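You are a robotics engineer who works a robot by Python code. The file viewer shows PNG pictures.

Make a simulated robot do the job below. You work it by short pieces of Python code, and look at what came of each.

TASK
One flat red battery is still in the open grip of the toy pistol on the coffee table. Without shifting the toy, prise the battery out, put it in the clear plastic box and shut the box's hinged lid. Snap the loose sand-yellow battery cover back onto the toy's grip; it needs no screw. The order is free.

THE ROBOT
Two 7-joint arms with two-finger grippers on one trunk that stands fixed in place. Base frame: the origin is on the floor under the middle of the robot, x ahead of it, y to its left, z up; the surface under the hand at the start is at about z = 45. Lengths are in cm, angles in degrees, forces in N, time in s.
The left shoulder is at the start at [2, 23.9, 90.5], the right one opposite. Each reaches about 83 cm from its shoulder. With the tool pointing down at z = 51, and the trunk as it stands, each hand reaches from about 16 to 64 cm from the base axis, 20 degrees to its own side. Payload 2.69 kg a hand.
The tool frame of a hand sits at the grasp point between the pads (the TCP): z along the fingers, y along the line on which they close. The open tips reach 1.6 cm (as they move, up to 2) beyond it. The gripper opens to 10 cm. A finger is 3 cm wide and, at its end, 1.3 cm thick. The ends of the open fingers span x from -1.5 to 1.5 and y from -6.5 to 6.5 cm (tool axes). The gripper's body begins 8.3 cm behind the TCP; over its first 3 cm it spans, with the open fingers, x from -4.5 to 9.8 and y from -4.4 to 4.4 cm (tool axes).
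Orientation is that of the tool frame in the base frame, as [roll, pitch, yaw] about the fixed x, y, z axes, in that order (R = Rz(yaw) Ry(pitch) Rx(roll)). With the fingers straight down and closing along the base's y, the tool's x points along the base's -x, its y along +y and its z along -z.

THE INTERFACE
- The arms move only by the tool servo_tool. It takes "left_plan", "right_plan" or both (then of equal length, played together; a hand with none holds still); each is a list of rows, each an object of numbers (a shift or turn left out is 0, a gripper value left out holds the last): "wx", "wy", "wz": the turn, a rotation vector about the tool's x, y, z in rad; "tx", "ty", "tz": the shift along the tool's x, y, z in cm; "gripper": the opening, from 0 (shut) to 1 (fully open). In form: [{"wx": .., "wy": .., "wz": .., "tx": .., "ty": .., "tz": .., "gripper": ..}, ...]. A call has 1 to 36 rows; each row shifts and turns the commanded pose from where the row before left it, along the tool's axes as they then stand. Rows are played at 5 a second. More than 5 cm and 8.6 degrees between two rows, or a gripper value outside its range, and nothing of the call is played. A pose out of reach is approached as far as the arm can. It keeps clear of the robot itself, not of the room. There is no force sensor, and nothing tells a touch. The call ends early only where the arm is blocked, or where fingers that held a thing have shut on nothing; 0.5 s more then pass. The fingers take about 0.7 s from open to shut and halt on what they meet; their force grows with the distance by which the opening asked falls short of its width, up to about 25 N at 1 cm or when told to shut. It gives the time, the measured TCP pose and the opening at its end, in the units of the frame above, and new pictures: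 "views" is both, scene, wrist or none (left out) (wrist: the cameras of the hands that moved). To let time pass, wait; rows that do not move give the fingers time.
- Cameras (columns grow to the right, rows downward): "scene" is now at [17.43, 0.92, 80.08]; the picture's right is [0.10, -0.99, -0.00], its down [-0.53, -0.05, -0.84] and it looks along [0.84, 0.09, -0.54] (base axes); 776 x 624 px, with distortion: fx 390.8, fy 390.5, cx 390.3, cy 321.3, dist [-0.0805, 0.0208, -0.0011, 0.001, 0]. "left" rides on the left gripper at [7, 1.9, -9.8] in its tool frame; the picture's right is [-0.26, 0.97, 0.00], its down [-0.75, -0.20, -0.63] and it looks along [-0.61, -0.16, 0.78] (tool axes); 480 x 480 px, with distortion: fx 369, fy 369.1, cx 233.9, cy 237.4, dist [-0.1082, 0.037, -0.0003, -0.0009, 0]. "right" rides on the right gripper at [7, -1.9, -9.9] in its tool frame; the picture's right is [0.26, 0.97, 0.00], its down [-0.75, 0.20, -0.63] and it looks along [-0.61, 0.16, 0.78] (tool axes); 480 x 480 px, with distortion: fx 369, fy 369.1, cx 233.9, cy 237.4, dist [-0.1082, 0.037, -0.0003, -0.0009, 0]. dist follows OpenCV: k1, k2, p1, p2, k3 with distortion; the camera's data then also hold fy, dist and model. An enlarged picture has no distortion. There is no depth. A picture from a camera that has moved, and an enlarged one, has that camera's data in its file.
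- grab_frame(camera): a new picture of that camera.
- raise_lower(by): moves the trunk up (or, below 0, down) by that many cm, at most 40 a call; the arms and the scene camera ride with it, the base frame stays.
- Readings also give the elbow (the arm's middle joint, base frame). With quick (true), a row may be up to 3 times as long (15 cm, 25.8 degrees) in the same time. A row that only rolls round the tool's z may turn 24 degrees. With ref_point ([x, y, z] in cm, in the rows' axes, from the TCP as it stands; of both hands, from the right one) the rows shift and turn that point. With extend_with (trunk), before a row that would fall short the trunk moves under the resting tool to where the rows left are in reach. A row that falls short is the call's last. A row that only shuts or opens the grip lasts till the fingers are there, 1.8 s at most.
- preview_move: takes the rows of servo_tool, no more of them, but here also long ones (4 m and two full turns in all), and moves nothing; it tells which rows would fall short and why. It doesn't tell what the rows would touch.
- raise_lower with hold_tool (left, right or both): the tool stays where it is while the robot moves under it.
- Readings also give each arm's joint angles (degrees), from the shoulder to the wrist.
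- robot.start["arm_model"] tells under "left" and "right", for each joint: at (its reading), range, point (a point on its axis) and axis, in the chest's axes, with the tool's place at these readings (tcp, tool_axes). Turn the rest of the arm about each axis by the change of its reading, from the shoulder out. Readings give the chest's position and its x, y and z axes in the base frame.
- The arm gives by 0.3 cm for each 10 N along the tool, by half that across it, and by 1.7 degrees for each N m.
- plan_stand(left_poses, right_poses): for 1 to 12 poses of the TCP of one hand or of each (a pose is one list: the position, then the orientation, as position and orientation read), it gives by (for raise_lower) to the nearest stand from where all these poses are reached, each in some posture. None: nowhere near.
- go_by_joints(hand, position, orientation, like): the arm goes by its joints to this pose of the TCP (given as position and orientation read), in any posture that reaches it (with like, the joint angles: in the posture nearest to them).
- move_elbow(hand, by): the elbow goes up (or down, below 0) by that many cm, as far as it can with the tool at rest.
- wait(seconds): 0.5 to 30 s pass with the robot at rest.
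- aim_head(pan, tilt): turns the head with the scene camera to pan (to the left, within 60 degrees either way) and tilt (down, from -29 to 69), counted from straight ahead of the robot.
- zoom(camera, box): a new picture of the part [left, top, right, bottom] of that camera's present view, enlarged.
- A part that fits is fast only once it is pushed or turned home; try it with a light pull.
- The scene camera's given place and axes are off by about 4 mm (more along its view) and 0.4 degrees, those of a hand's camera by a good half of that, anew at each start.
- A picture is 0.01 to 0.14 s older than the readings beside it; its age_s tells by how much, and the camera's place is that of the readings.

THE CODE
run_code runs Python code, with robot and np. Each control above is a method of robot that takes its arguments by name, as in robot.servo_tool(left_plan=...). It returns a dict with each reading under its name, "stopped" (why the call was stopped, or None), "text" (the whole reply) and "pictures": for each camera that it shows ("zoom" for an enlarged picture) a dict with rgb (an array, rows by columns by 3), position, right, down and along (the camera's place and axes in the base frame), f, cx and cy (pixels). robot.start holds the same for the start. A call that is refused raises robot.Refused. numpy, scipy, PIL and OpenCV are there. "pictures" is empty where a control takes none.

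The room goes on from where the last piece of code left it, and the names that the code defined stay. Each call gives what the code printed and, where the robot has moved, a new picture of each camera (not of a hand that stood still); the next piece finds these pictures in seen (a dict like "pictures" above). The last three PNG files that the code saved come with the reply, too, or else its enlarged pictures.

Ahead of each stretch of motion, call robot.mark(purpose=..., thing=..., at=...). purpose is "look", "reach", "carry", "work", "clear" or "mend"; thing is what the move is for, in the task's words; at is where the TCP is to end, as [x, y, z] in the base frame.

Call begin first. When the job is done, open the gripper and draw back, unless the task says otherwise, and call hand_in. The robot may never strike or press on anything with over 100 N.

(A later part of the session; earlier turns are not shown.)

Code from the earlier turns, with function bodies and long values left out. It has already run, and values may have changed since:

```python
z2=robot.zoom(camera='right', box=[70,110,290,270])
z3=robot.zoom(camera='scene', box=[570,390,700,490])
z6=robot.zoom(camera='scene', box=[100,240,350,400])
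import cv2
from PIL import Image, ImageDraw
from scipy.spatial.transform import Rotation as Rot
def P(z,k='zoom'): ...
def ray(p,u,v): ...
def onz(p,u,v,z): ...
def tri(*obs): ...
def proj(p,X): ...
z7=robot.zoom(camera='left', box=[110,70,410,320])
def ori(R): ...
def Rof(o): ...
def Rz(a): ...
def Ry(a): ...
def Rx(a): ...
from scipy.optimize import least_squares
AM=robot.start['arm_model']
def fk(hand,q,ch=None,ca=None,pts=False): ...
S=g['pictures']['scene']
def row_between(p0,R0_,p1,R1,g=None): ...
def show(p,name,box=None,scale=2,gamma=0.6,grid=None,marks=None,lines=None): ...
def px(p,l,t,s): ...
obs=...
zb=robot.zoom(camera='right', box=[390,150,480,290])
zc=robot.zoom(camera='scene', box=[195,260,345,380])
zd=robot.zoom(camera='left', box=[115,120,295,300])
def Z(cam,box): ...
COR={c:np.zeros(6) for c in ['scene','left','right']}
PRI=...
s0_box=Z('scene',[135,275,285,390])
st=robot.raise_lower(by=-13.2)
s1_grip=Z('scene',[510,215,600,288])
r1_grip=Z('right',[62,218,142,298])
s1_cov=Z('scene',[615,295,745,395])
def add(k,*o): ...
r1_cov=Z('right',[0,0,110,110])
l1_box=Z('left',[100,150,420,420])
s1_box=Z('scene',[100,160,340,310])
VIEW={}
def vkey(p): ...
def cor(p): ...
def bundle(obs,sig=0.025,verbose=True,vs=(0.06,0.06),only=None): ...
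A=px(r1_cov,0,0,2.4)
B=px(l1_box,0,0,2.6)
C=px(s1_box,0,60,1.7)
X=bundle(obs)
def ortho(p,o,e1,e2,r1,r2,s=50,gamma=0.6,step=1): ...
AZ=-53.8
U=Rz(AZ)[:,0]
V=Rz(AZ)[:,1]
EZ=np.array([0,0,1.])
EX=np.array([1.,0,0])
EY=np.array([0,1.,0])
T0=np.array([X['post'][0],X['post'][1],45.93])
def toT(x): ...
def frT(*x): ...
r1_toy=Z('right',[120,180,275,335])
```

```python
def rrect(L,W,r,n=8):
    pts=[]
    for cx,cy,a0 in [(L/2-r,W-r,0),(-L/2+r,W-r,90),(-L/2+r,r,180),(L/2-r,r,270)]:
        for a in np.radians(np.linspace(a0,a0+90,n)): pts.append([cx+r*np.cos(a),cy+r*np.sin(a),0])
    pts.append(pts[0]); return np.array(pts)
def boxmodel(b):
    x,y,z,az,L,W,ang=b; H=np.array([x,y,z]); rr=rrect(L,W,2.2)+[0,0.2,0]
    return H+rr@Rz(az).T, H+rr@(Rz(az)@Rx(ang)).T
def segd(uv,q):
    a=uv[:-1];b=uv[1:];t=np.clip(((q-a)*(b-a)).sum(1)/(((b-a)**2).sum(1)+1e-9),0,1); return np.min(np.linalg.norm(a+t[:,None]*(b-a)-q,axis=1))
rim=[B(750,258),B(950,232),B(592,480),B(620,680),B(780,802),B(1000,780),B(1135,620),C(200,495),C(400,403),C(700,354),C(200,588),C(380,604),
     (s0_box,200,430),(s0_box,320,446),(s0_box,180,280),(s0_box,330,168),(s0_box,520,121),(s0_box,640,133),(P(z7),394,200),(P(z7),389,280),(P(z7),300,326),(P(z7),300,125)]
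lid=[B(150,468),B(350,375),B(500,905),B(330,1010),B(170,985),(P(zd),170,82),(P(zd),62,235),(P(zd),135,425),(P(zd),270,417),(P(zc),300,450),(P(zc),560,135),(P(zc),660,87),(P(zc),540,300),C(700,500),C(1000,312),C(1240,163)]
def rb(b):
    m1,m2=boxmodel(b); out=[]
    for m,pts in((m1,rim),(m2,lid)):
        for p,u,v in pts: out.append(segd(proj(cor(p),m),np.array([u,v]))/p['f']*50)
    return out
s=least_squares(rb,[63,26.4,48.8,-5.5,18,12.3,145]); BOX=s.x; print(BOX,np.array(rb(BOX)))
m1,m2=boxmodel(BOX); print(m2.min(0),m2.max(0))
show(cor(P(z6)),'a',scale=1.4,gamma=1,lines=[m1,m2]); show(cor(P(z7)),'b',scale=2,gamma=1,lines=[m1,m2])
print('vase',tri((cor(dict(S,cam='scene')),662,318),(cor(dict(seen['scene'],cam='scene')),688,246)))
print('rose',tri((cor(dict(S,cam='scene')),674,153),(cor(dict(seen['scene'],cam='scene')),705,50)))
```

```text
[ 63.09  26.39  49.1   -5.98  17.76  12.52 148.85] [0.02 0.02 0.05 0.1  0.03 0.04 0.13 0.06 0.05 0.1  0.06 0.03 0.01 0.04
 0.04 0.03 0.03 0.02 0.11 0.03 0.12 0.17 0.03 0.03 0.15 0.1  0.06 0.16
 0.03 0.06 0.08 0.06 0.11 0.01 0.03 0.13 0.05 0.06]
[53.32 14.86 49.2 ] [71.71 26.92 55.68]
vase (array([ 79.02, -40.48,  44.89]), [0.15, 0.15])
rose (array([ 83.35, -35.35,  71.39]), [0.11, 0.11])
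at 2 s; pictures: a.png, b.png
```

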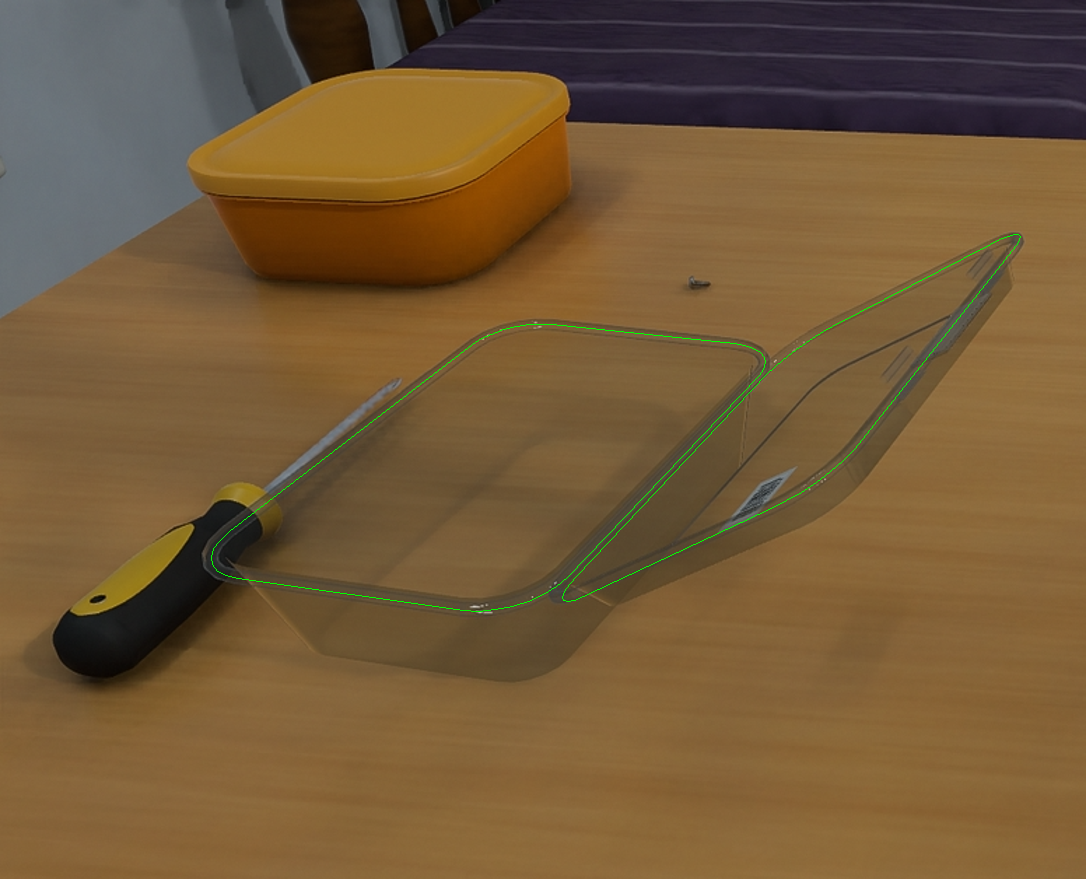

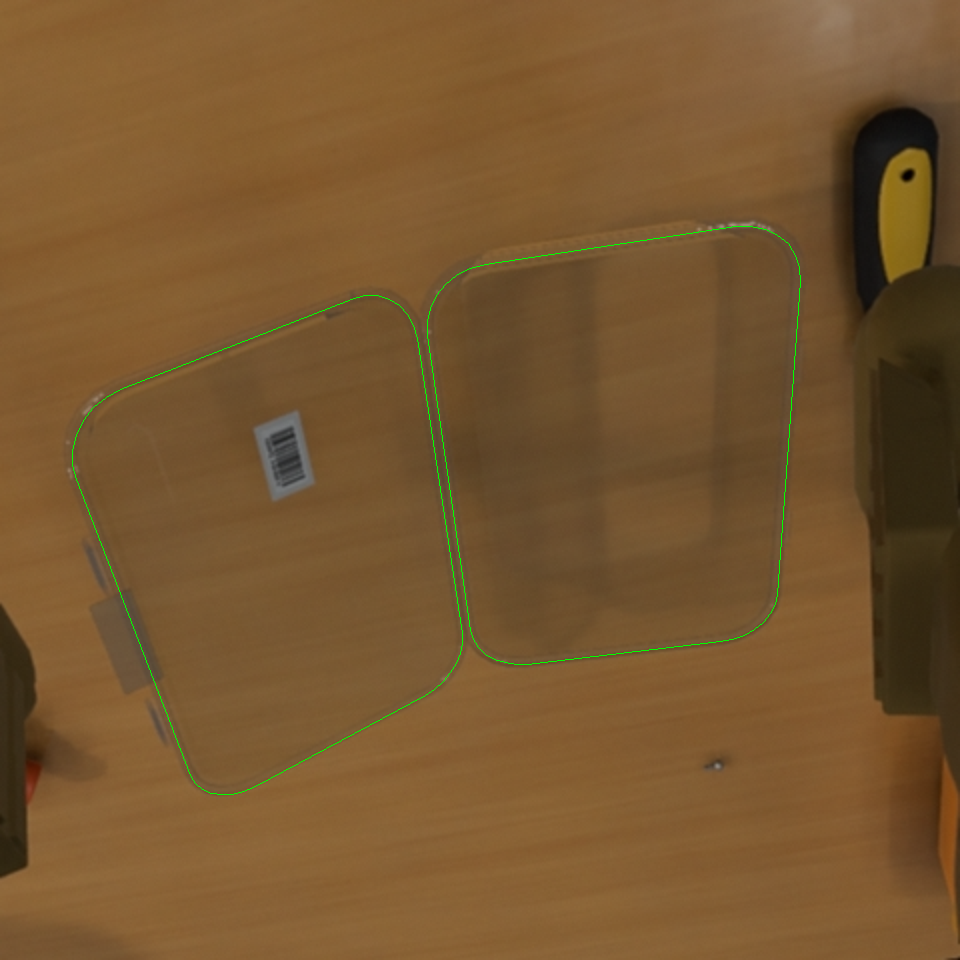

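```python
def pose(h,s=None):
    s=st if s is None else s
    return np.array(s[h+'_position'],float),Rof(s[h+'_orientation'])
f1=Z('scene',[0,100,90,190]); f2=Z('scene',[450,60,540,140]); f3=Z('scene',[605,60,695,145])
pL,RL=pose('left'); pR,RR=pose('right')
I1=ortho(f1,pL+RL@[0,5.7,0],RL[:,0],-RL[:,2],(-3,3),(-3,5),s=70,step=0.5)
I2=ortho(f2,pR,RR[:,1],-RR[:,2],(2,8),(-3,5),s=70,step=0.5)
I3=ortho(f3,pR,RR[:,1],-RR[:,2],(-8,-2),(-3,5),s=70,step=0.5)
def cat(Is,name):
    W=sum(i.width for i in Is);H=max(i.height for i in Is);o=Image.new('RGB',(W,H));x=0
    for i in Is: o.paste(i,(x,0)); x+=i.width
    o.save(name+'.png')
cat([I1,I2,I3],'a')
f4=Z('right',[330,195,440,330])
I4=ortho(f4,pR+RR@[0,5.0,0],RR[:,0],-RR[:,2],(-3,3),(-3,5),s=70,step=0.5)
I5=ortho(f4,pR+RR@[0,5.7,0],RR[:,0],-RR[:,2],(-3,3),(-3,5),s=70,step=0.5)
I6=ortho(f1,pL+RL@[0,5.0,0],RL[:,0],-RL[:,2],(-3,3),(-3,5),s=70,step=0.5)
cat([I4,I5,I6],'b')
```

```text
at 2 s; pictures: a.png, b.png
```

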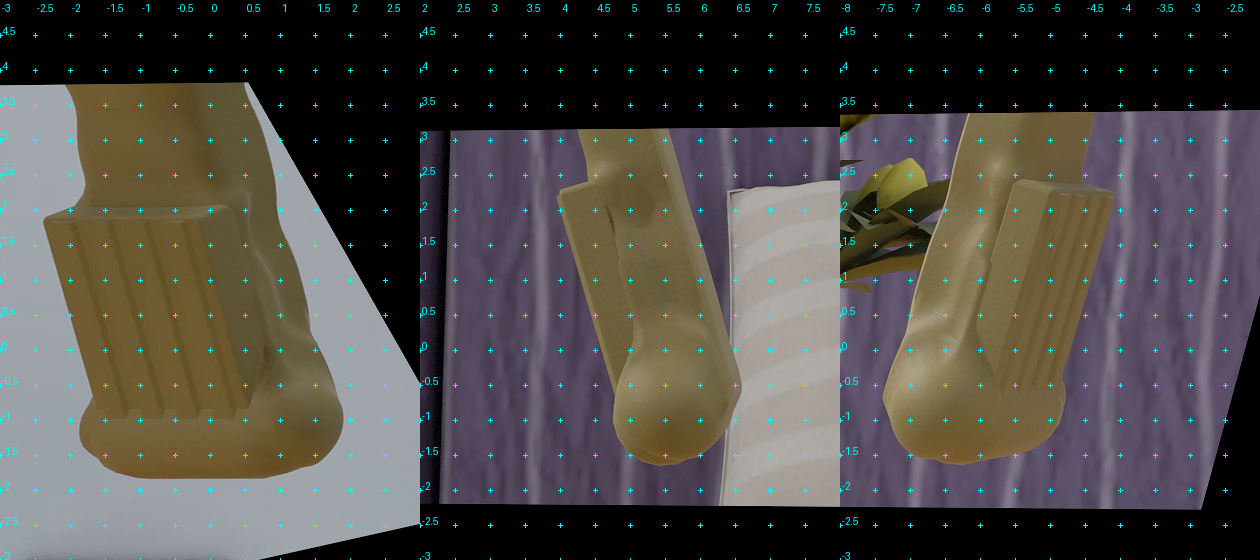

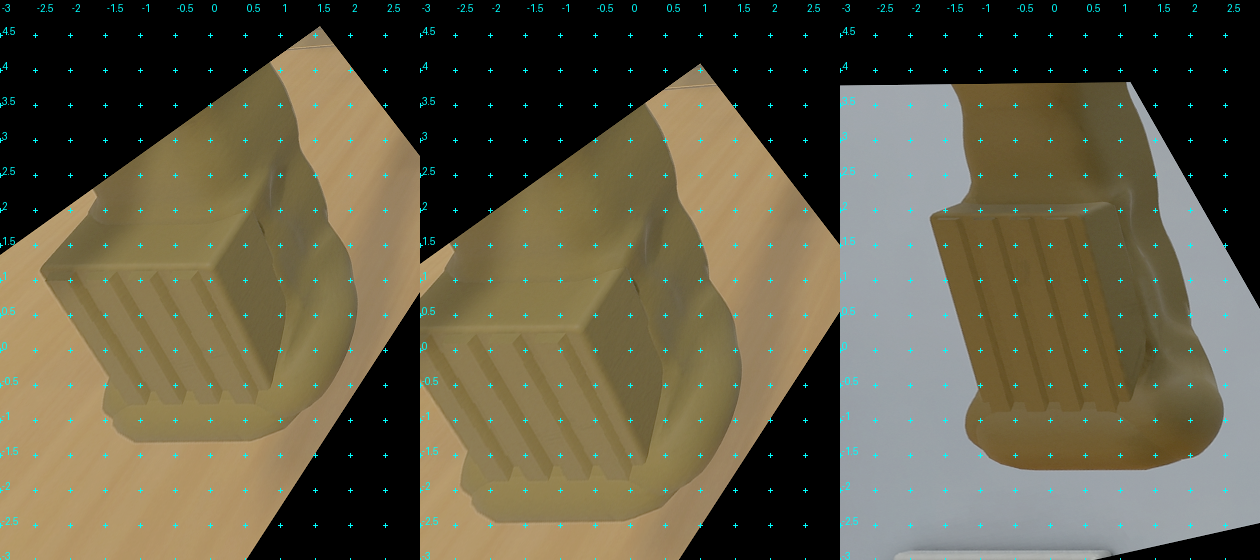

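```python
CH=np.array(st['chest position']); CA=np.array(st['chest axes'])
SH={'right':fk('right',AM['right']['at'],pts=True)[1],'left':fk('left',AM['left']['at'],pts=True)[1]}
print(SH)
RUP=np.diag([1.,-1,-1])   # tool x forward, pointing down
def Rtool(az,th,phi=0,psi=0): return Rz(az)@Rx(phi)@Rz(psi)@Ry(-th)@RUP
def wristd(h,p,R): return np.linalg.norm(p-20.5*R[:,2]-SH[h])
def ik(h,p,R,q0,elb=None):
    m=AM[h]; lo,hi=np.array(m['range']).T
    def r(q):
        pp,RR_=fk(h,q); return np.concatenate([pp-p,20*Rot.from_matrix(RR_.T@R).as_rotvec(),0.002*(q-q0)])
    s=least_squares(r,np.clip(q0,lo+1,hi-1),bounds=(lo,hi)); return s.x,np.linalg.norm(r(s.x)[:6])
for th in [25,35,45]:
  for phi in [12,14,16,18,20,22]:
    R=Rtool(AZ,th,phi); Pc=frT(-3.5,0.82,0.17)+0.55*(Rz(AZ)@Rx(phi)@EZ); p=Pc-R@[-0.7,0,1.12]
    r=robot.preview_move(right_plan=[row_between(pR,RR,p,R)])
    print(th,phi,R[:,2],round(wristd('right',p,R),2),r['text'][:150])
print(ik('right',p,R,np.array(st['right_joint angles'])))
```

```text
{'right': array([  1.78, -23.9 ,  77.47]), 'left': array([ 1.78, 23.86, 77.47])}
25 12 [ 0.4  -0.23 -0.89] 64.02 right hand would fall short: row 1 (row 1: the arm is stretched; short by 3.1 cm and 13.0 degrees; no clear posture reaches the last pose from here; i
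25 14 [ 0.43 -0.21 -0.88] 63.43 right hand would fall short: row 1 (row 1: the arm is stretched; short by 1.8 cm and 7.0 degrees; no clear posture reaches the last pose from here; it
25 16 [ 0.45 -0.19 -0.87] 62.85 every row is in reach
25 18 [ 0.48 -0.18 -0.86] 62.29 every row is in reach
25 20 [ 0.5  -0.16 -0.85] 61.74 every row is in reach
25 22 [ 0.52 -0.14 -0.84] 61.2 every row is in reach
35 12 [ 0.48 -0.36 -0.8 ] 63.4 right hand would fall short: row 1 (row 1: the arm is stretched; short by 2.1 cm and 8.0 degrees; no clear posture reaches the last pose from here; it
35 14 [ 0.5  -0.35 -0.79] 62.85 right hand would fall short: row 1 (row 1: the arm is stretched; short by 0.5 cm and 2.0 degrees; another posture of the arm reaches the last pose; wi
35 16 [ 0.52 -0.33 -0.79] 62.32 every row is in reach
35 18 [ 0.54 -0.31 -0.78] 61.8 every row is in reach
35 20 [ 0.56 -0.3  -0.77] 61.29 every row is in reach
35 22 [ 0.59 -0.28 -0.76] 60.8 every row is in reach
45 12 [ 0.54 -0.48 -0.69] 63.34 right hand would fall short: row 1 (row 1: the arm is stretched; short by 2.7 cm and 11.0 degrees; no clear posture reaches the last pose from here; i
45 14 [ 0.56 -0.47 -0.69] 62.87 every row is in reach
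45 16 [ 0.57 -0.46 -0.68] 62.4 every row is in reach
45 18 [ 0.59 -0.44 -0.67] 61.95 every row is in reach
45 20 [ 0.61 -0.43 -0.66] 61.5 every row is in reach
45 22 [ 0.63 -0.41 -0.66] 61.07 every row is in reach
(array([ 90.52, -18.59,  -8.08,  33.47, -53.77, -37.68, -57.79]), np.float64(0.004923324477793358))
at 2 s; pictures: scene
```

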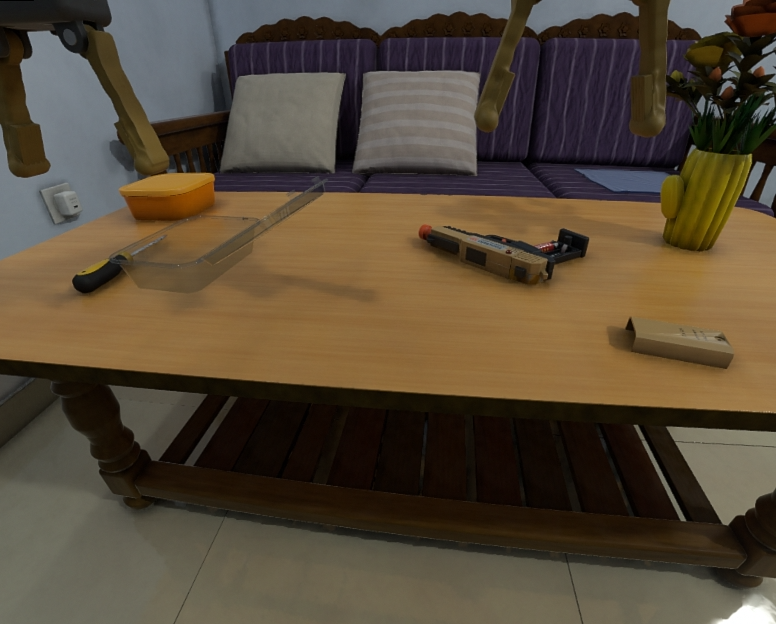

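```python
from scipy.spatial import cKDTree
def boxpts(x,y,z,s=1.5):
    g=[np.linspace(a,b,max(2,int((b-a)/s)+1)) for a,b in (x,y,z)]
    G=np.stack(np.meshgrid(*g),-1).reshape(-1,3)
    m=np.zeros(len(G),bool)
    for i,(a,b) in enumerate((x,y,z)): m|=np.isclose(G[:,i],a)|np.isclose(G[:,i],b)
    return np.c_[G[m],np.zeros(m.sum())]
def tipc(w):
    y=w/2+0.78; return y,-9.8+np.sqrt(11.0**2-(y-2.8)**2)
def fingers(w):
    y,z=tipc(w); out=[]
    for s in(1,-1):
        for t in np.linspace(0,1,12):
            for x in(-0.7,0.7): out.append([x,s*(y+(2.8-y)*t),z+(-9.8-z)*t,0.8])
    return np.array(out)
BODY=np.vstack([boxpts((-4.5,9.8),(-4.4,4.4),(-12.5,-8.3)),[[0,0,z,4.6] for z in np.arange(-13,-21,-1.5)]])
def handsph(p,R,w):
    Sx=np.vstack([fingers(w),BODY]); return np.c_[p+Sx[:,:3]@R.T,Sx[:,3]]
def armsph(h,p,R,w,elbow=None):
    W=p-20.5*R[:,2]
    if elbow is None:
        d=W-SH[h];L=np.linalg.norm(d);d/=L;L=min(L-0.7,62.2);a=(32.37**2-29.9**2+L*L)/(2*L);up=EZ-d*d[2];up/=np.linalg.norm(up)
        elbow=SH[h]+a*d+np.sqrt(max(0,32.37**2-a*a))*up
    return np.vstack([handsph(p,R,w),[list(W+(elbow-W)*t)+[4.8] for t in np.linspace(0,1,12)]])
def sdist(a,b): return float((np.linalg.norm(a[:,None,:3]-b[None,:,:3],axis=2)-a[:,None,3]-b[None,:,3]).min())
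def dense(m,s=0.7): return np.vstack([np.linspace(a,b,max(2,int(np.linalg.norm(b-a)/s)+1)) for a,b in zip(m[:-1],m[1:])])
HB=BOX[:3]; RB=Rz(BOX[3])
LID=np.vstack([dense(m2),dense(m1),HB+np.array([[x,14,0] for x in(-2,0,2)])@(RB@Rx(BOX[6])).T]); LID=np.c_[LID,np.full(len(LID),0.5)]
def batpose(th,phi,psi,u=-3.4,up=0.0,dv=0):
    R=Rtool(AZ,th,phi,psi); Pc=frT(u,0.82+dv,0.17)+0.55*(Rz(AZ)@Rx(phi)@EZ)+EZ*up; return Pc-R@[-0.7,0,1.12],R
pb,Rb=batpose(35,11,7); print(pb,Rb[:,2],wristd('right',pb,Rb))
RS=np.vstack([armsph('right',pb,Rb,2.5),armsph('right',pb+EZ*4,Rb,2.5)])
res=[]
cont=np.array([69.7,-6.2,47.85])
for az in [-55,-50,-45,-40,-35,-30]:
  for th in [50,55,60,65,70]:
    for roll in [-120,-105,-90,-75,-60,-45,0]:
        R=Rtool(az,th)@Rz(roll); F=fingers(0)[:,:3]@R.T; k=np.argmin(F[:,2]); p=cont+EZ*0.8-F[k]
        LS=armsph('left',p,R,0)
        res.append((az,th,roll,wristd('left',p,R),sdist(LS,RS),sdist(LS,LID),(LS[48:,2]-LS[48:,3]).min()-44.85))
res=np.array(res); ok=res[res[:,3]<61.5]; ok=ok[np.argsort(-ok[:,4:].min(1))]; print(ok[:25])
```

```text
[ 71.71 -16.01  47.93] [ 0.52 -0.33 -0.79] 62.52094485689243
[[-45.    70.   -90.    60.15   1.78   2.03   3.58]
 [-40.    70.   -90.    59.39   1.71   3.73   3.58]
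 [-35.    70.   -90.    58.8    1.64   4.99   3.58]
 [-45.    65.   -90.    60.23   1.63   2.54   4.45]
 [-40.    65.   -90.    59.5    1.57   4.08   4.45]
 [-30.    70.   -90.    58.39   1.57   5.05   3.58]
 [-50.    60.   -90.    61.36   1.56   2.28   5.32]
 [-45.    70.   -75.    60.04   1.53   2.27   2.78]
 [-45.    60.   -90.    60.52   1.51   3.45   5.32]
 [-35.    65.   -90.    58.93   1.51   5.05   4.45]
 [-45.    70.   -60.    59.92   1.5    2.54   2.25]
 [-40.    70.   -75.    59.3    1.46   3.97   2.78]
 [-40.    70.   -60.    59.21   1.43   4.23   2.25]
 [-50.    65.   -60.    60.87   1.4    1.64   3.17]
 [-35.    70.   -75.    58.74   1.38   4.97   2.78]
 [-50.    65.   -75.    61.01   1.43   1.38   3.68]
 [-45.    65.   -75.    60.14   1.37   2.8    3.68]
 [-35.    70.   -60.    58.67   1.35   4.82   2.25]
 [-45.    65.   -60.    60.03   1.32   3.07   3.17]
 [-40.    60.   -90.    59.82   1.31   4.79   5.32]
 [-30.    70.   -75.    58.36   1.31   5.05   2.78]
 [-40.    65.   -75.    59.43   1.3    4.34   3.68]
 [-30.    70.   -60.    58.32   1.28   4.74   2.25]
 [-50.    60.   -75.    61.26   1.28   2.55   4.58]
 [-40.    65.   -60.    59.35   1.25   4.62   3.17]]
at 2 s; pictures: none, as the robot has not moved
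```

```python
from scipy.interpolate import CubicSpline, PchipInterpolator
from scipy.spatial.transform import RotationSpline, Slerp
CMD={h:[*pose(h),1.0] for h in('left','right')}
def path(h,wps,n,ts=None,ease=0.22):
    """wps: list of (p,R,g); smooth path from the commanded pose, n rows"""
    W=[tuple(CMD[h])]+list(wps)
    gs=[]
    for w in W: gs.append(gs[-1] if len(w)<3 or w[2] is None else w[2])
    if ts is None:
        d=[max(np.linalg.norm(np.array(b[0])-a[0])/5,np.degrees(Rot.from_matrix(a[1].T@b[1]).magnitude())/8.6,1e-3) for a,b in zip(W[:-1],W[1:])]
        ts=np.r_[0,np.cumsum(d)]/np.sum(d)
    else: ts=np.r_[0,ts]
    x=(np.arange(n)+0.5)/n; v=np.minimum(1,np.minimum(x,1-x)/ease) if ease else np.ones(n); s=np.clip(np.cumsum(v)/v.sum(),0,1)
    ps=PchipInterpolator(ts,np.array([w[0] for w in W]))(s)
    rs=Rot.from_matrix([w[1] for w in W])
    q=rs.as_quat()
    for i in range(1,len(q)):
        if q[i]@q[i-1]<0: q[i]*=-1
    Rs=(Slerp(ts,rs)(s) if len(W)==2 else Rot.from_quat(PchipInterpolator(ts,q)(s))).as_matrix()
    return [(p,R,float(g)) for p,R,g in zip(ps,Rs,np.interp(s,ts,gs))]
def rows(h,seq):
    out=[];prev=CMD[h]
    for w in seq:
        out.append(row_between(prev[0],prev[1],w[0],w[1],None if abs(w[2]-prev[2])<1e-9 else min(1,max(0,w[2])))); prev=w
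    return out
def chk(**seqs):
    for h,sq in seqs.items():
        rr=rows(h,sq)
        print(h,len(rr),'max step',max(np.linalg.norm([r['tx'],r['ty'],r['tz']]) for r in rr).round(2),np.degrees(max(np.linalg.norm([r['wx'],r['wy'],r['wz']]) for r in rr)).round(2),'wrist',max(wristd(h,w[0],w[1]) for w in sq).round(2))
    print(robot.preview_move(**{h+'_plan':rows(h,sq) for h,sq in seqs.items()})['text'])
    n=len(next(iter(seqs.values())))
    full={h:seqs.get(h,[CMD[h]]*n) for h in CMD}
    Sx={h:[armsph(h,w[0],w[1],w[2]*10) for w in full[h]] for h in full}
    print('arm-arm',np.array([sdist(a,b) for a,b in zip(Sx['left'],Sx['right'])]).round(1))
    for h in seqs: print(h,'box',np.array([sdist(a,LID) for a in Sx[h]]).round(1),'low',min((a[:,2]-a[:,3]).min() for a in Sx[h]).round(2))
def go(views='none',**seqs):
    global st
    st=robot.servo_tool(views=views,**{h+'_plan':rows(h,sq) for h,sq in seqs.items()})
    for h,sq in seqs.items(): CMD[h]=list(sq[-1])
    if st['stopped']: print('STOPPED',st['text'])
    rep()
    return st
def rep():
    for h in CMD:
        if h+'_position' not in st: continue
        p,R=pose(h); print(h,'t',st['time_s'],p,'err',p-CMD[h][0],np.degrees(Rot.from_matrix(R@CMD[h][1].T).as_rotvec()),'w',st[h+'_width'],'q',st[h+'_joint angles'],'elb',st[h+'_elbow'])
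Rh=Rtool(-42,60)@Rz(-90); F=fingers(0)[:,:3]@Rh.T
tipL=Rh@np.array([0,1,0.]); sg=-np.sign(tipL[2]); tipL=Rh@np.array([0,sg*tipc(0)[0],tipc(0)[1]])
cont=np.array([70.55,-6.3,47.65]); ph=cont+EZ*0.8-tipL
pb,Rb=batpose(35,10.5,7,u=-3.6)
print(ph,pb,wristd('right',pb,Rb),wristd('left',ph,Rh),[round(sdist(armsph('left',ph,Rh,0),armsph('right',pb+EZ*k,Rb,2)),2) for k in (0,2,4)])
sl=path('left',[(ph+EZ*2.0-2*Rh[:,2],Rh,0.0)],24); sr=path('right',[(pb+EZ*3.5,Rb,0.2)],24)
chk(left=sl,right=sr)
```

```text
[70.19 -5.97 49.63] [ 71.61 -15.84  47.94] 62.58032288385009 60.66585152416507 [0.84, 1.74, 2.76]
left 24 max step 2.21 7.41 wrist 58.34
right 24 max step 1.42 7.08 wrist 61.93
every row is in reach
arm-arm [24.1 23.8 23.4 22.9 21.7 19.4 17.3 15.6 14.1 12.8 11.7 10.8  9.9  9.
  7.7  6.6  5.5  4.4  3.6  3.   2.6  2.4  2.2  2.1]
left box [9.  8.5 7.8 6.8 5.6 4.3 3.2 2.4 2.  2.1 1.3 0.6 1.5 3.2 1.2 0.1 0.4 0.3
 0.2 0.9 1.6 2.4 3.1 3.4] low 50.65
right box [19.9 19.8 19.8 19.8 19.9 20.2 20.6 20.5 20.  19.6 19.4 19.3 19.5 19.7
 20.  20.1 19.9 19.5 19.4 19.4 19.6 19.8 19.9 19.9] low 48.99
at 2 s; pictures: scene
```

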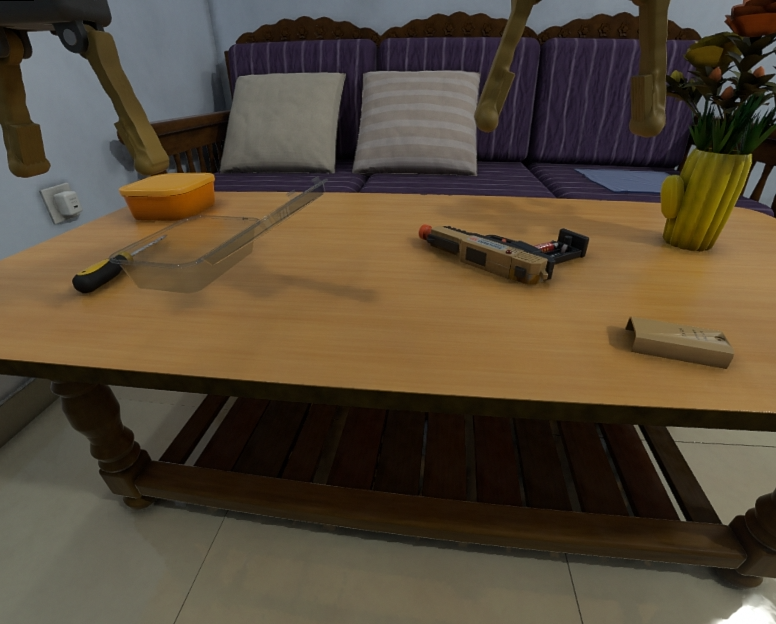

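```python
def mid(Ra,Rb_,t): return Slerp([0,1],Rot.from_matrix([Ra,Rb_]))(t).as_matrix()
Rh=Rtool(-40,62)@Rz(-90)
tipL=Rh@np.array([0,sg*tipc(0)[0],tipc(0)[1]])
cont=np.array([70.85,-5.95,47.65]); ph=cont+EZ*0.8-tipL
print([round(sdist(armsph('left',ph,Rh,0),armsph('right',pb+EZ*k,Rb,2)),2) for k in (0,2,4)])
sl=path('left',[(np.array([60,7,61.]),mid(CMD['left'][1],Rh,0.58),0.3),(ph+EZ*2.0-2*Rh[:,2],Rh,0.0)],25); sr=path('right',[(pb+EZ*4,Rb,0.2)],25)
chk(left=sl,right=sr)
```

```text
[1.18, 1.95, 3.0]
left 25 max step 2.39 7.49 wrist 58.05
right 25 max step 1.35 6.78 wrist 61.85
every row is in reach
arm-arm [24.  23.7 23.1 22.3 21.1 18.5 16.2 14.2 12.4 10.8  9.6  8.6  7.7  6.5
  5.1  3.8  2.9  2.4  2.1  2.   2.2  2.4  2.7  2.8  2.8]
left box [9.  8.6 8.  7.3 6.4 5.5 4.9 4.7 4.4 4.6 4.2 4.4 5.2 6.4 6.  4.6 3.7 2.9
 2.2 1.6 1.5 1.9 2.4 3.  3.2] low 50.59
right box [19.9 19.8 19.8 19.8 19.9 20.2 20.5 20.8 20.2 19.8 19.5 19.4 19.5 19.7
 19.9 20.2 20.2 19.9 19.6 19.5 19.6 19.7 19.9 20.  20. ] low 49.49
at 2 s; pictures: scene
```

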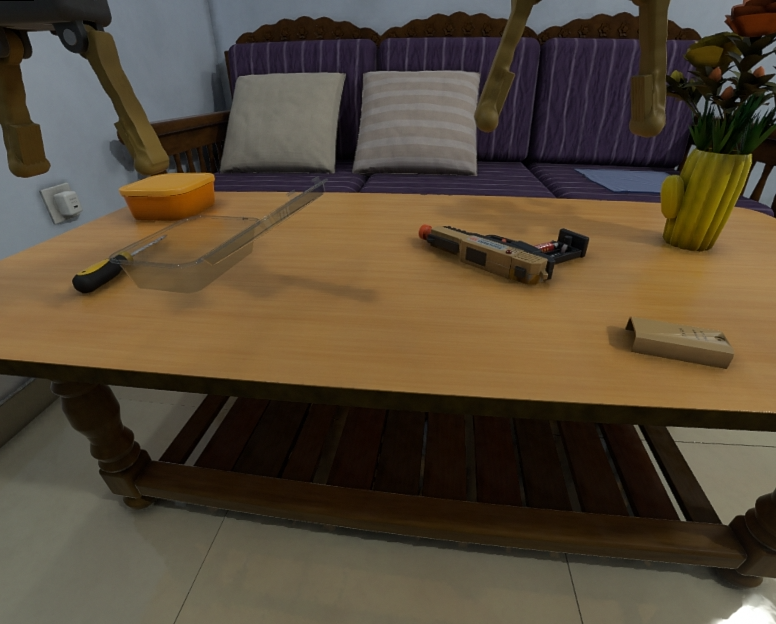

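```python
Rh=Rtool(-38,62)@Rz(-90)
tipL=Rh@np.array([0,sg*tipc(0)[0],tipc(0)[1]]); ph=cont+EZ*0.8-tipL
sl=path('left',[(np.array([61,5.5,62.]),mid(CMD['left'][1],Rh,0.58),0.3),(ph+EZ*3.0-2*Rh[:,2],Rh,0.0)],25); sr=path('right',[(np.array([61,-14,60.]),mid(CMD['right'][1],Rb,0.5),0.6),(pb+EZ*4.5,Rb,0.2)],25)
chk(left=sl,right=sr)
robot.mark(purpose='reach',thing='battery',at=list(sr[-1][0]))
go(left=sl,right=sr); print(st['chest position'],st['trunk travel left (down, up)'])
```

```text
left 25 max step 2.67 7.39 wrist 57.54
right 25 max step 1.41 7.22 wrist 61.78
every row is in reach
arm-arm [24.  23.7 23.2 22.4 21.  18.3 16.  13.9 12.2 10.6  9.3  8.2  7.4  6.6
  5.3  4.   3.   2.3  2.   1.8  1.9  2.   2.2  2.3  2.3]
left box [9.  8.5 7.9 7.  6.1 5.3 5.  4.9 5.2 4.9 4.9 5.7 6.8 8.  7.3 6.3 5.6 4.1
 3.4 3.  2.4 2.4 2.4 2.6 2.8] low 51.59
right box [19.9 20.  20.2 20.4 20.8 21.4 22.  22.6 22.3 22.  21.8 21.7 21.7 21.8
 21.9 22.  22.  21.7 21.1 20.6 20.3 20.2 20.1 20.1 20.1] low 49.99
left t 9.8 [68.87 -4.52 53.66] err [-0.17  0.02  0.11] [-0.08  0.06 -0.2 ] w 0.0 q [93.8, 6.8, 54.3, 63.4, -165.8, -10.7, 12.1] elb [34.32, 25.35, 77.62]
right t 9.8 [ 71.56 -15.8   52.45] err [-0.05  0.04  0.01] [-0.08  0.29 -0.06] w 1.98 q [102.0, -11.1, 11.7, 39.8, -53.1, -44.7, -85.1] elb [33.37, -17.07, 81.11]
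[1.36, -0.02, 77.39] [0.0, 69.0]
at 10 s; pictures: scene, right, left
```

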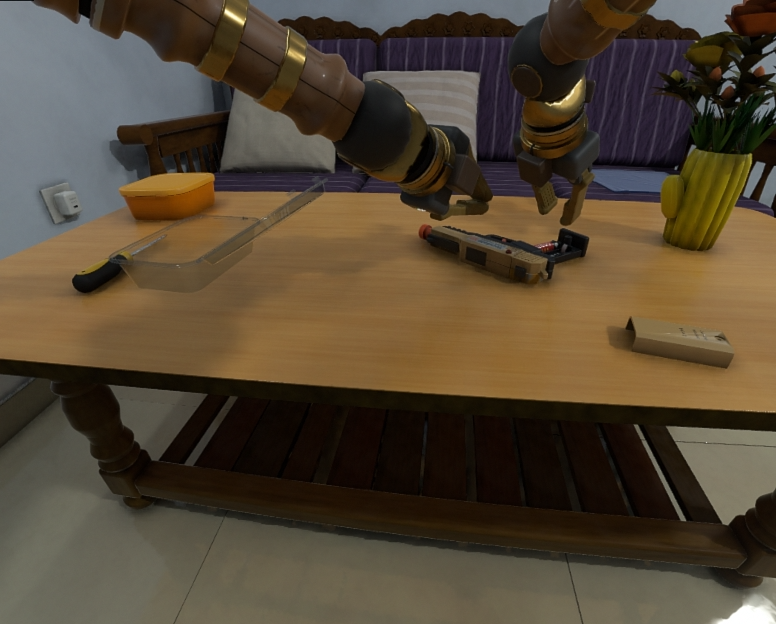

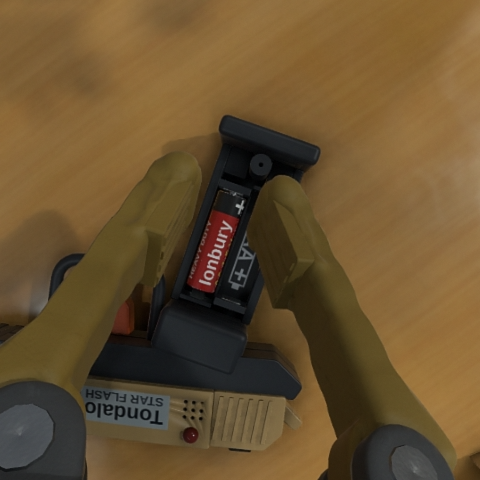

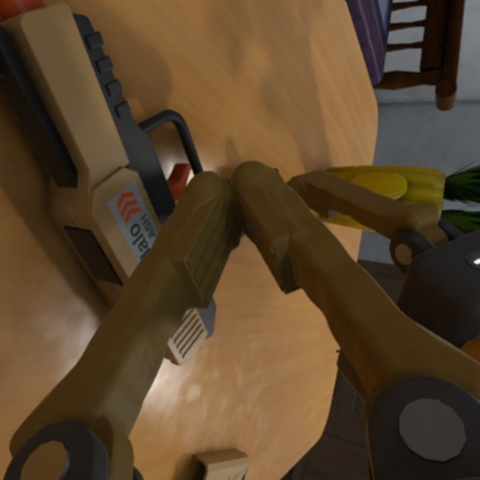

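```python
r2a=Z('right',[180,135,300,255]); r2b=Z('right',[160,230,280,350]); s2=Z('scene',[500,170,620,280])
show(r2a,'a',scale=2.2,grid=50); show(r2b,'b',scale=2.2,grid=50); show(s2,'c',scale=1.6,grid=50)
```

```text
at 10 s; pictures: a.png, b.png, c.png
```

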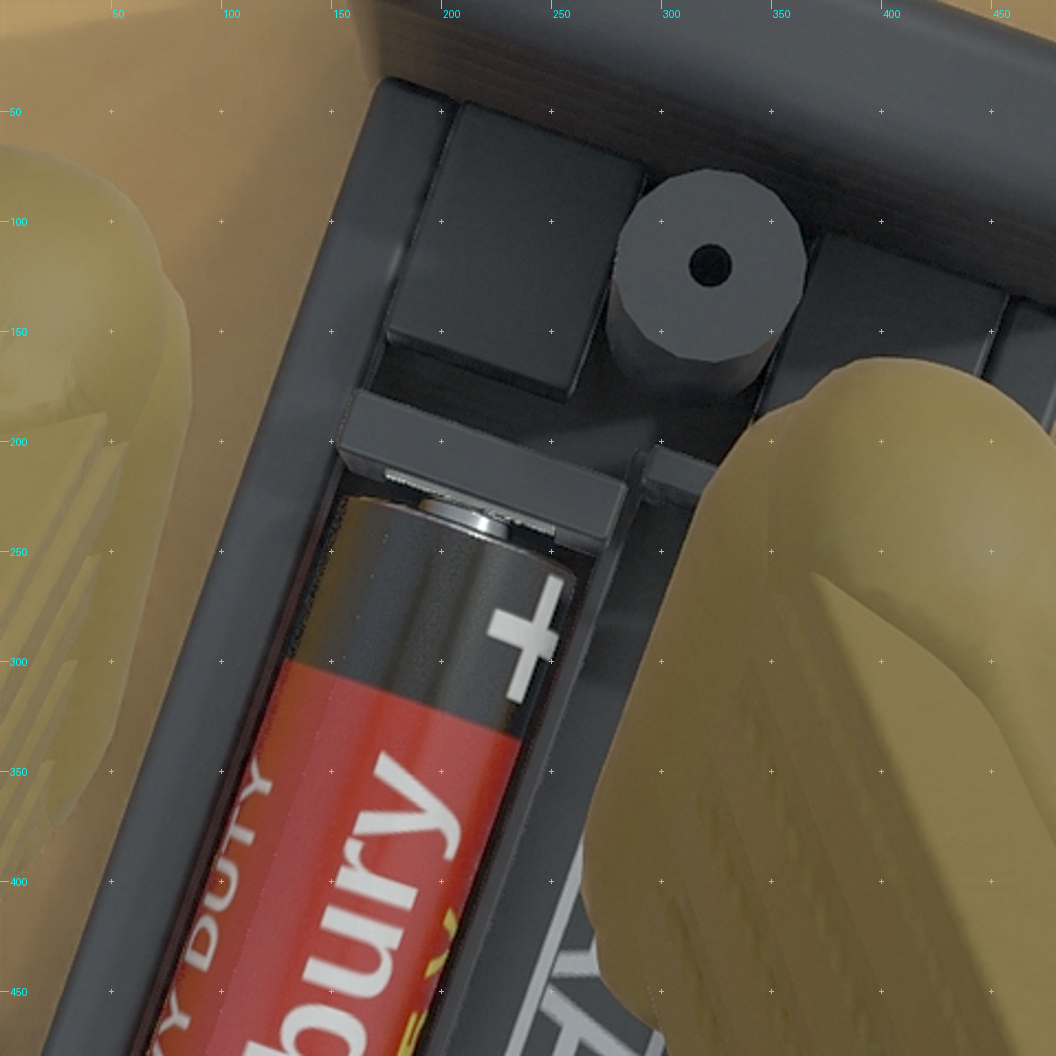

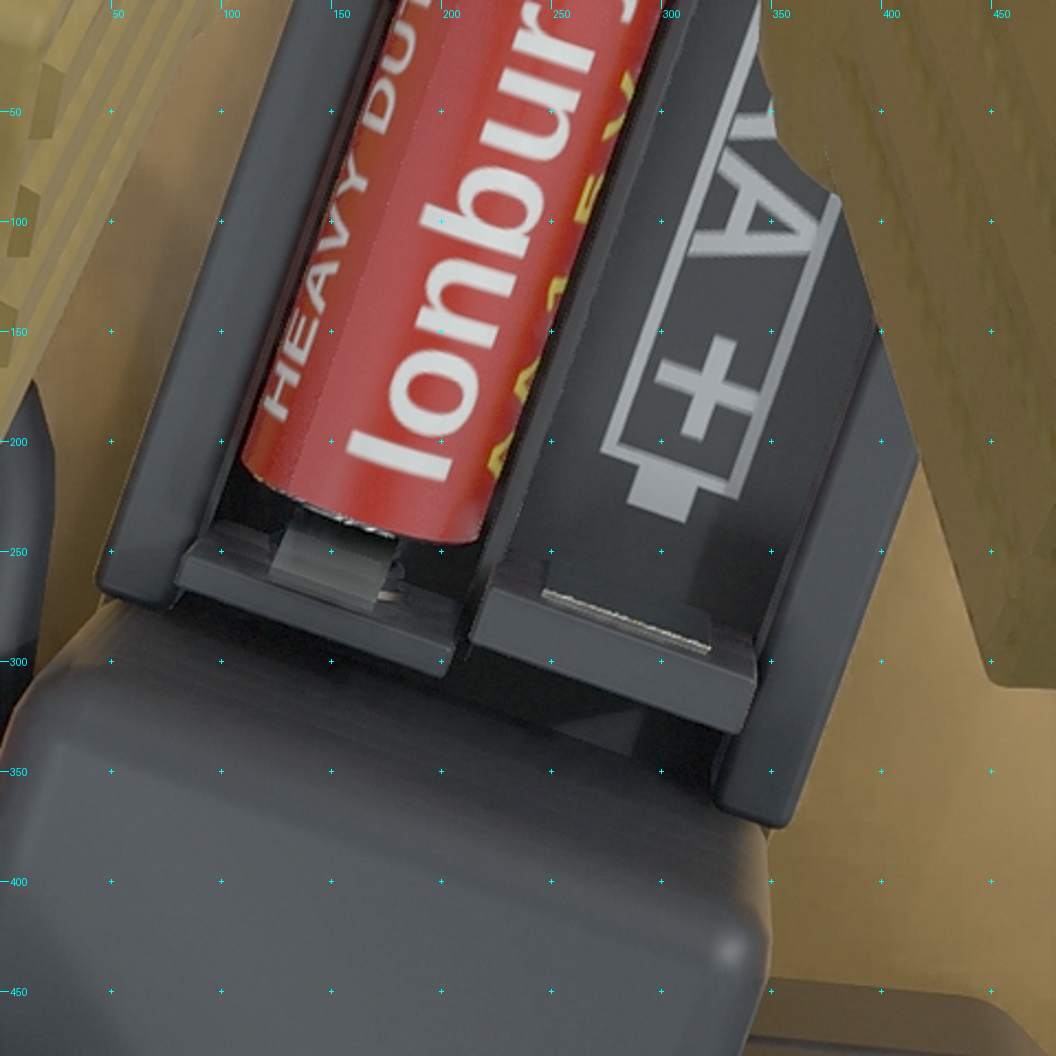

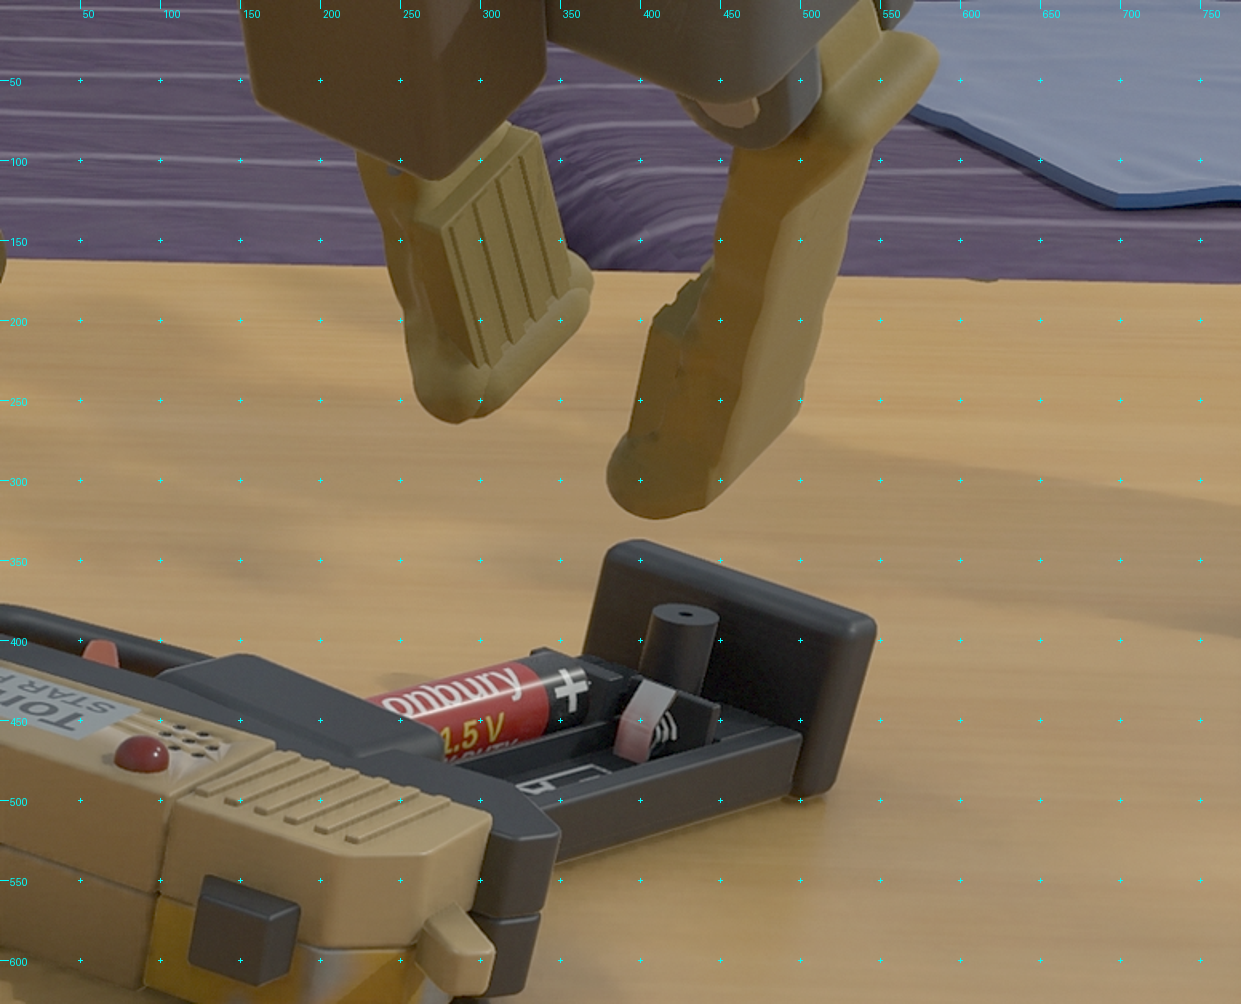

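```python
A=px(r2a,0,0,2.2);B=px(r2b,0,0,2.2);C=px(s2,0,0,1.6)
add('post',A(711,265),C(686,614)); add('bw_in_near',A(608,542)); add('bw_out_near',A(628,484)); add('bw_in_far',A(337,446)); add('bw_out_far',A(358,389))
add('fplus',B(708,388)); add('e2_in',B(757,680)); add('e2_out',B(738,736)); add('fw_out',A(382,76)); add('ew_out_far',A(651,444))
r2c=Z('right',[70,370,210,480]); l2=Z('left',[70,160,190,280])
X=bundle(obs,only=['post','fplus','fminus','led','nw_out','fw_out','e2_in','bw_in_far','cnb'])
T0=np.array([X['post'][0],X['post'][1],(X['nw_out'][2]+X['fw_out'][2])/2+0.015])
for k in list(X)[:19]: print(k,toT(X[k]))
def onT(o,z): return toT(onz(cor(o[0]),o[1],o[2],T0[2]+z))
print('wall ends',onT(B(95,590),0),onT(B(790,832),0),onT(B(712,805),0),onT(B(170,612),0),onT(A(382,76),0),onT(A(1015,297),0))
print('bat',onT(B(243,462),.17),onT(B(480,540),.17),onT(A(342,495),.17),onT(A(577,578),.17))
def circ(c,n,r,k=30):
    n=np.array(n,float);n/=np.linalg.norm(n);a=np.cross(n,[0.3,0.5,0.8]);a/=np.linalg.norm(a);b=np.cross(n,a)
    t=np.linspace(0,2*np.pi,k); return c+r*(np.outer(np.cos(t),a)+np.outer(np.sin(t),b))
def tipl(h,pic,w,ps=None):
    p,R=pose(h) if ps is None else ps; y,z=tipc(w); o=cor(pic)['position']
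    return [circ(c,c-o,0.8) for c in [p+R@[x,s*y,z] for x in(-.7,.7) for s in(1,-1)]]
r2f=Z('right',[130,135,330,335])
show(cor(r2f),'a',scale=2.2,lines=tipl('right',r2f,1.98)); show(cor(s2),'b',box=[150,0,620,400],scale=2.4,lines=tipl('right',s2,1.98))
l2f=Z('left',[165,140,335,310])
show(cor(l2f),'c',scale=2.2,lines=tipl('left',l2f,0)+tipl('right',l2f,1.98))
```

```text
scene [-0.15 -0.06  0.29  0.34 -0.3  -0.  ] [0.13 0.17 0.18 0.15 0.12 0.12]
left [-0.08  0.1  -0.   -0.02  0.08 -0.16] [0.12 0.11 0.19 0.11 0.11 0.11]
right [ 0.34 -0.16  0.04  0.01  0.09  0.16] [0.08 0.09 0.17 0.12 0.12 0.11]
  view scene [17.43  0.92 80.08] [-0.01 -0.04  0.02  0.03 -0.01  0.04]
  view right [ 43.09 -10.23  88.29] [ 0.05 -0.04  0.02  0.06  0.06 -0.01]
  view scene [17.21  0.92 66.93] [-0.02  0.01 -0.01 -0.01  0.   -0.04]
  view right [ 43.02 -10.26  74.95] [-0.02  0.04 -0.05 -0.06 -0.05  0.01]
  view right [ 71.32 -15.88  64.8 ] [ 0.01 -0.02  0.03  0.    0.01  0.01]
  view scene [17.21  0.92 66.9 ] [ 0.    0.02  0.   -0.01 -0.    0.  ]
  view left [39.6  30.6  85.48] [ 0.    0.03  0.01 -0.05 -0.    0.03]
  view left [39.62 30.65 72.42] [-0.01 -0.02 -0.01  0.05  0.01 -0.05]
post [ 73.08 -18.67  47.63] [0.09 0.07 0.2 ] [0.01 0.01 0.01 0.01 0.01 0.  ]
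bw_in_far [ 73.54 -16.54  46.77] [0.09 0.07 0.2 ] [0.01 0.04 0.01 0.01 0.02 0.02]
fminus [ 70.92 -17.09  45.61] [0.09 0.07 0.2 ] [0.01 0.   0.   0.01]
fplus [ 69.22 -14.84  45.65] [0.08 0.06 0.19] [0.01 0.01 0.01 0.01]
nw_out [ 71.73 -20.41  46.15] [0.1  0.07 0.2 ] [0.02 0.01 0.01]
fw_out [ 75.19 -17.95  46.11] [0.1  0.07 0.21] [0.04 0.02 0.02 0.02 0.03]
e2_in [ 67.84 -14.18  46.81] [0.08 0.06 0.19] [0.02 0.01 0.01 0.02]
led [64.52 -8.7  48.29] [0.08 0.05 0.19] [0.07 0.03 0.02]
cnb [ 48.77 -18.48  45.04] [0.09 0.07 0.19] [0.01 0.   0.01 0.01]
post [0.   0.   1.48]
ew_in_near [-1.08 -1.6   0.63]
ew_out_near [-0.93 -1.61  0.64]
ew_in_far [-1.02 -0.01  0.59]
ew_out_far [-0.87 -0.02  0.62]
bw_in_near [-1.47  0.04  0.63]
bw_out_near [-1.17  0.04  0.64]
bw_in_far [-1.45  1.63  0.62]
bw_out_far [-1.14  1.63  0.63]
fminus [-2.55 -0.81 -0.53]
fplus [-5.37 -0.85 -0.5 ]
fcorner [-2.03 -0.39 -0.54]
nw_out [ 0.61 -2.12  0.01]
nw_in [ 0.6  -1.69  0.04]
fw_out [ 0.66  2.12 -0.04]
e2_in [-6.72 -1.58  0.66]
e2_out [-7.03 -1.58  0.68]
bplus [-2.07  0.29  0.53]
led [-13.1   -1.02   2.15]
wall ends [-7.61  2.17  0.  ] [-7.62 -2.12  0.  ] [-7.62 -1.64  0.  ] [-7.58  1.72  0.  ] [0.67 2.14 0.  ] [ 0.65 -1.72  0.  ]
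bat [-6.58  1.58  0.17] [-6.56  0.14  0.17] [-1.68  1.56  0.17] [-1.7   0.14  0.17]
at 10 s; pictures: a.png, b.png, c.png
```

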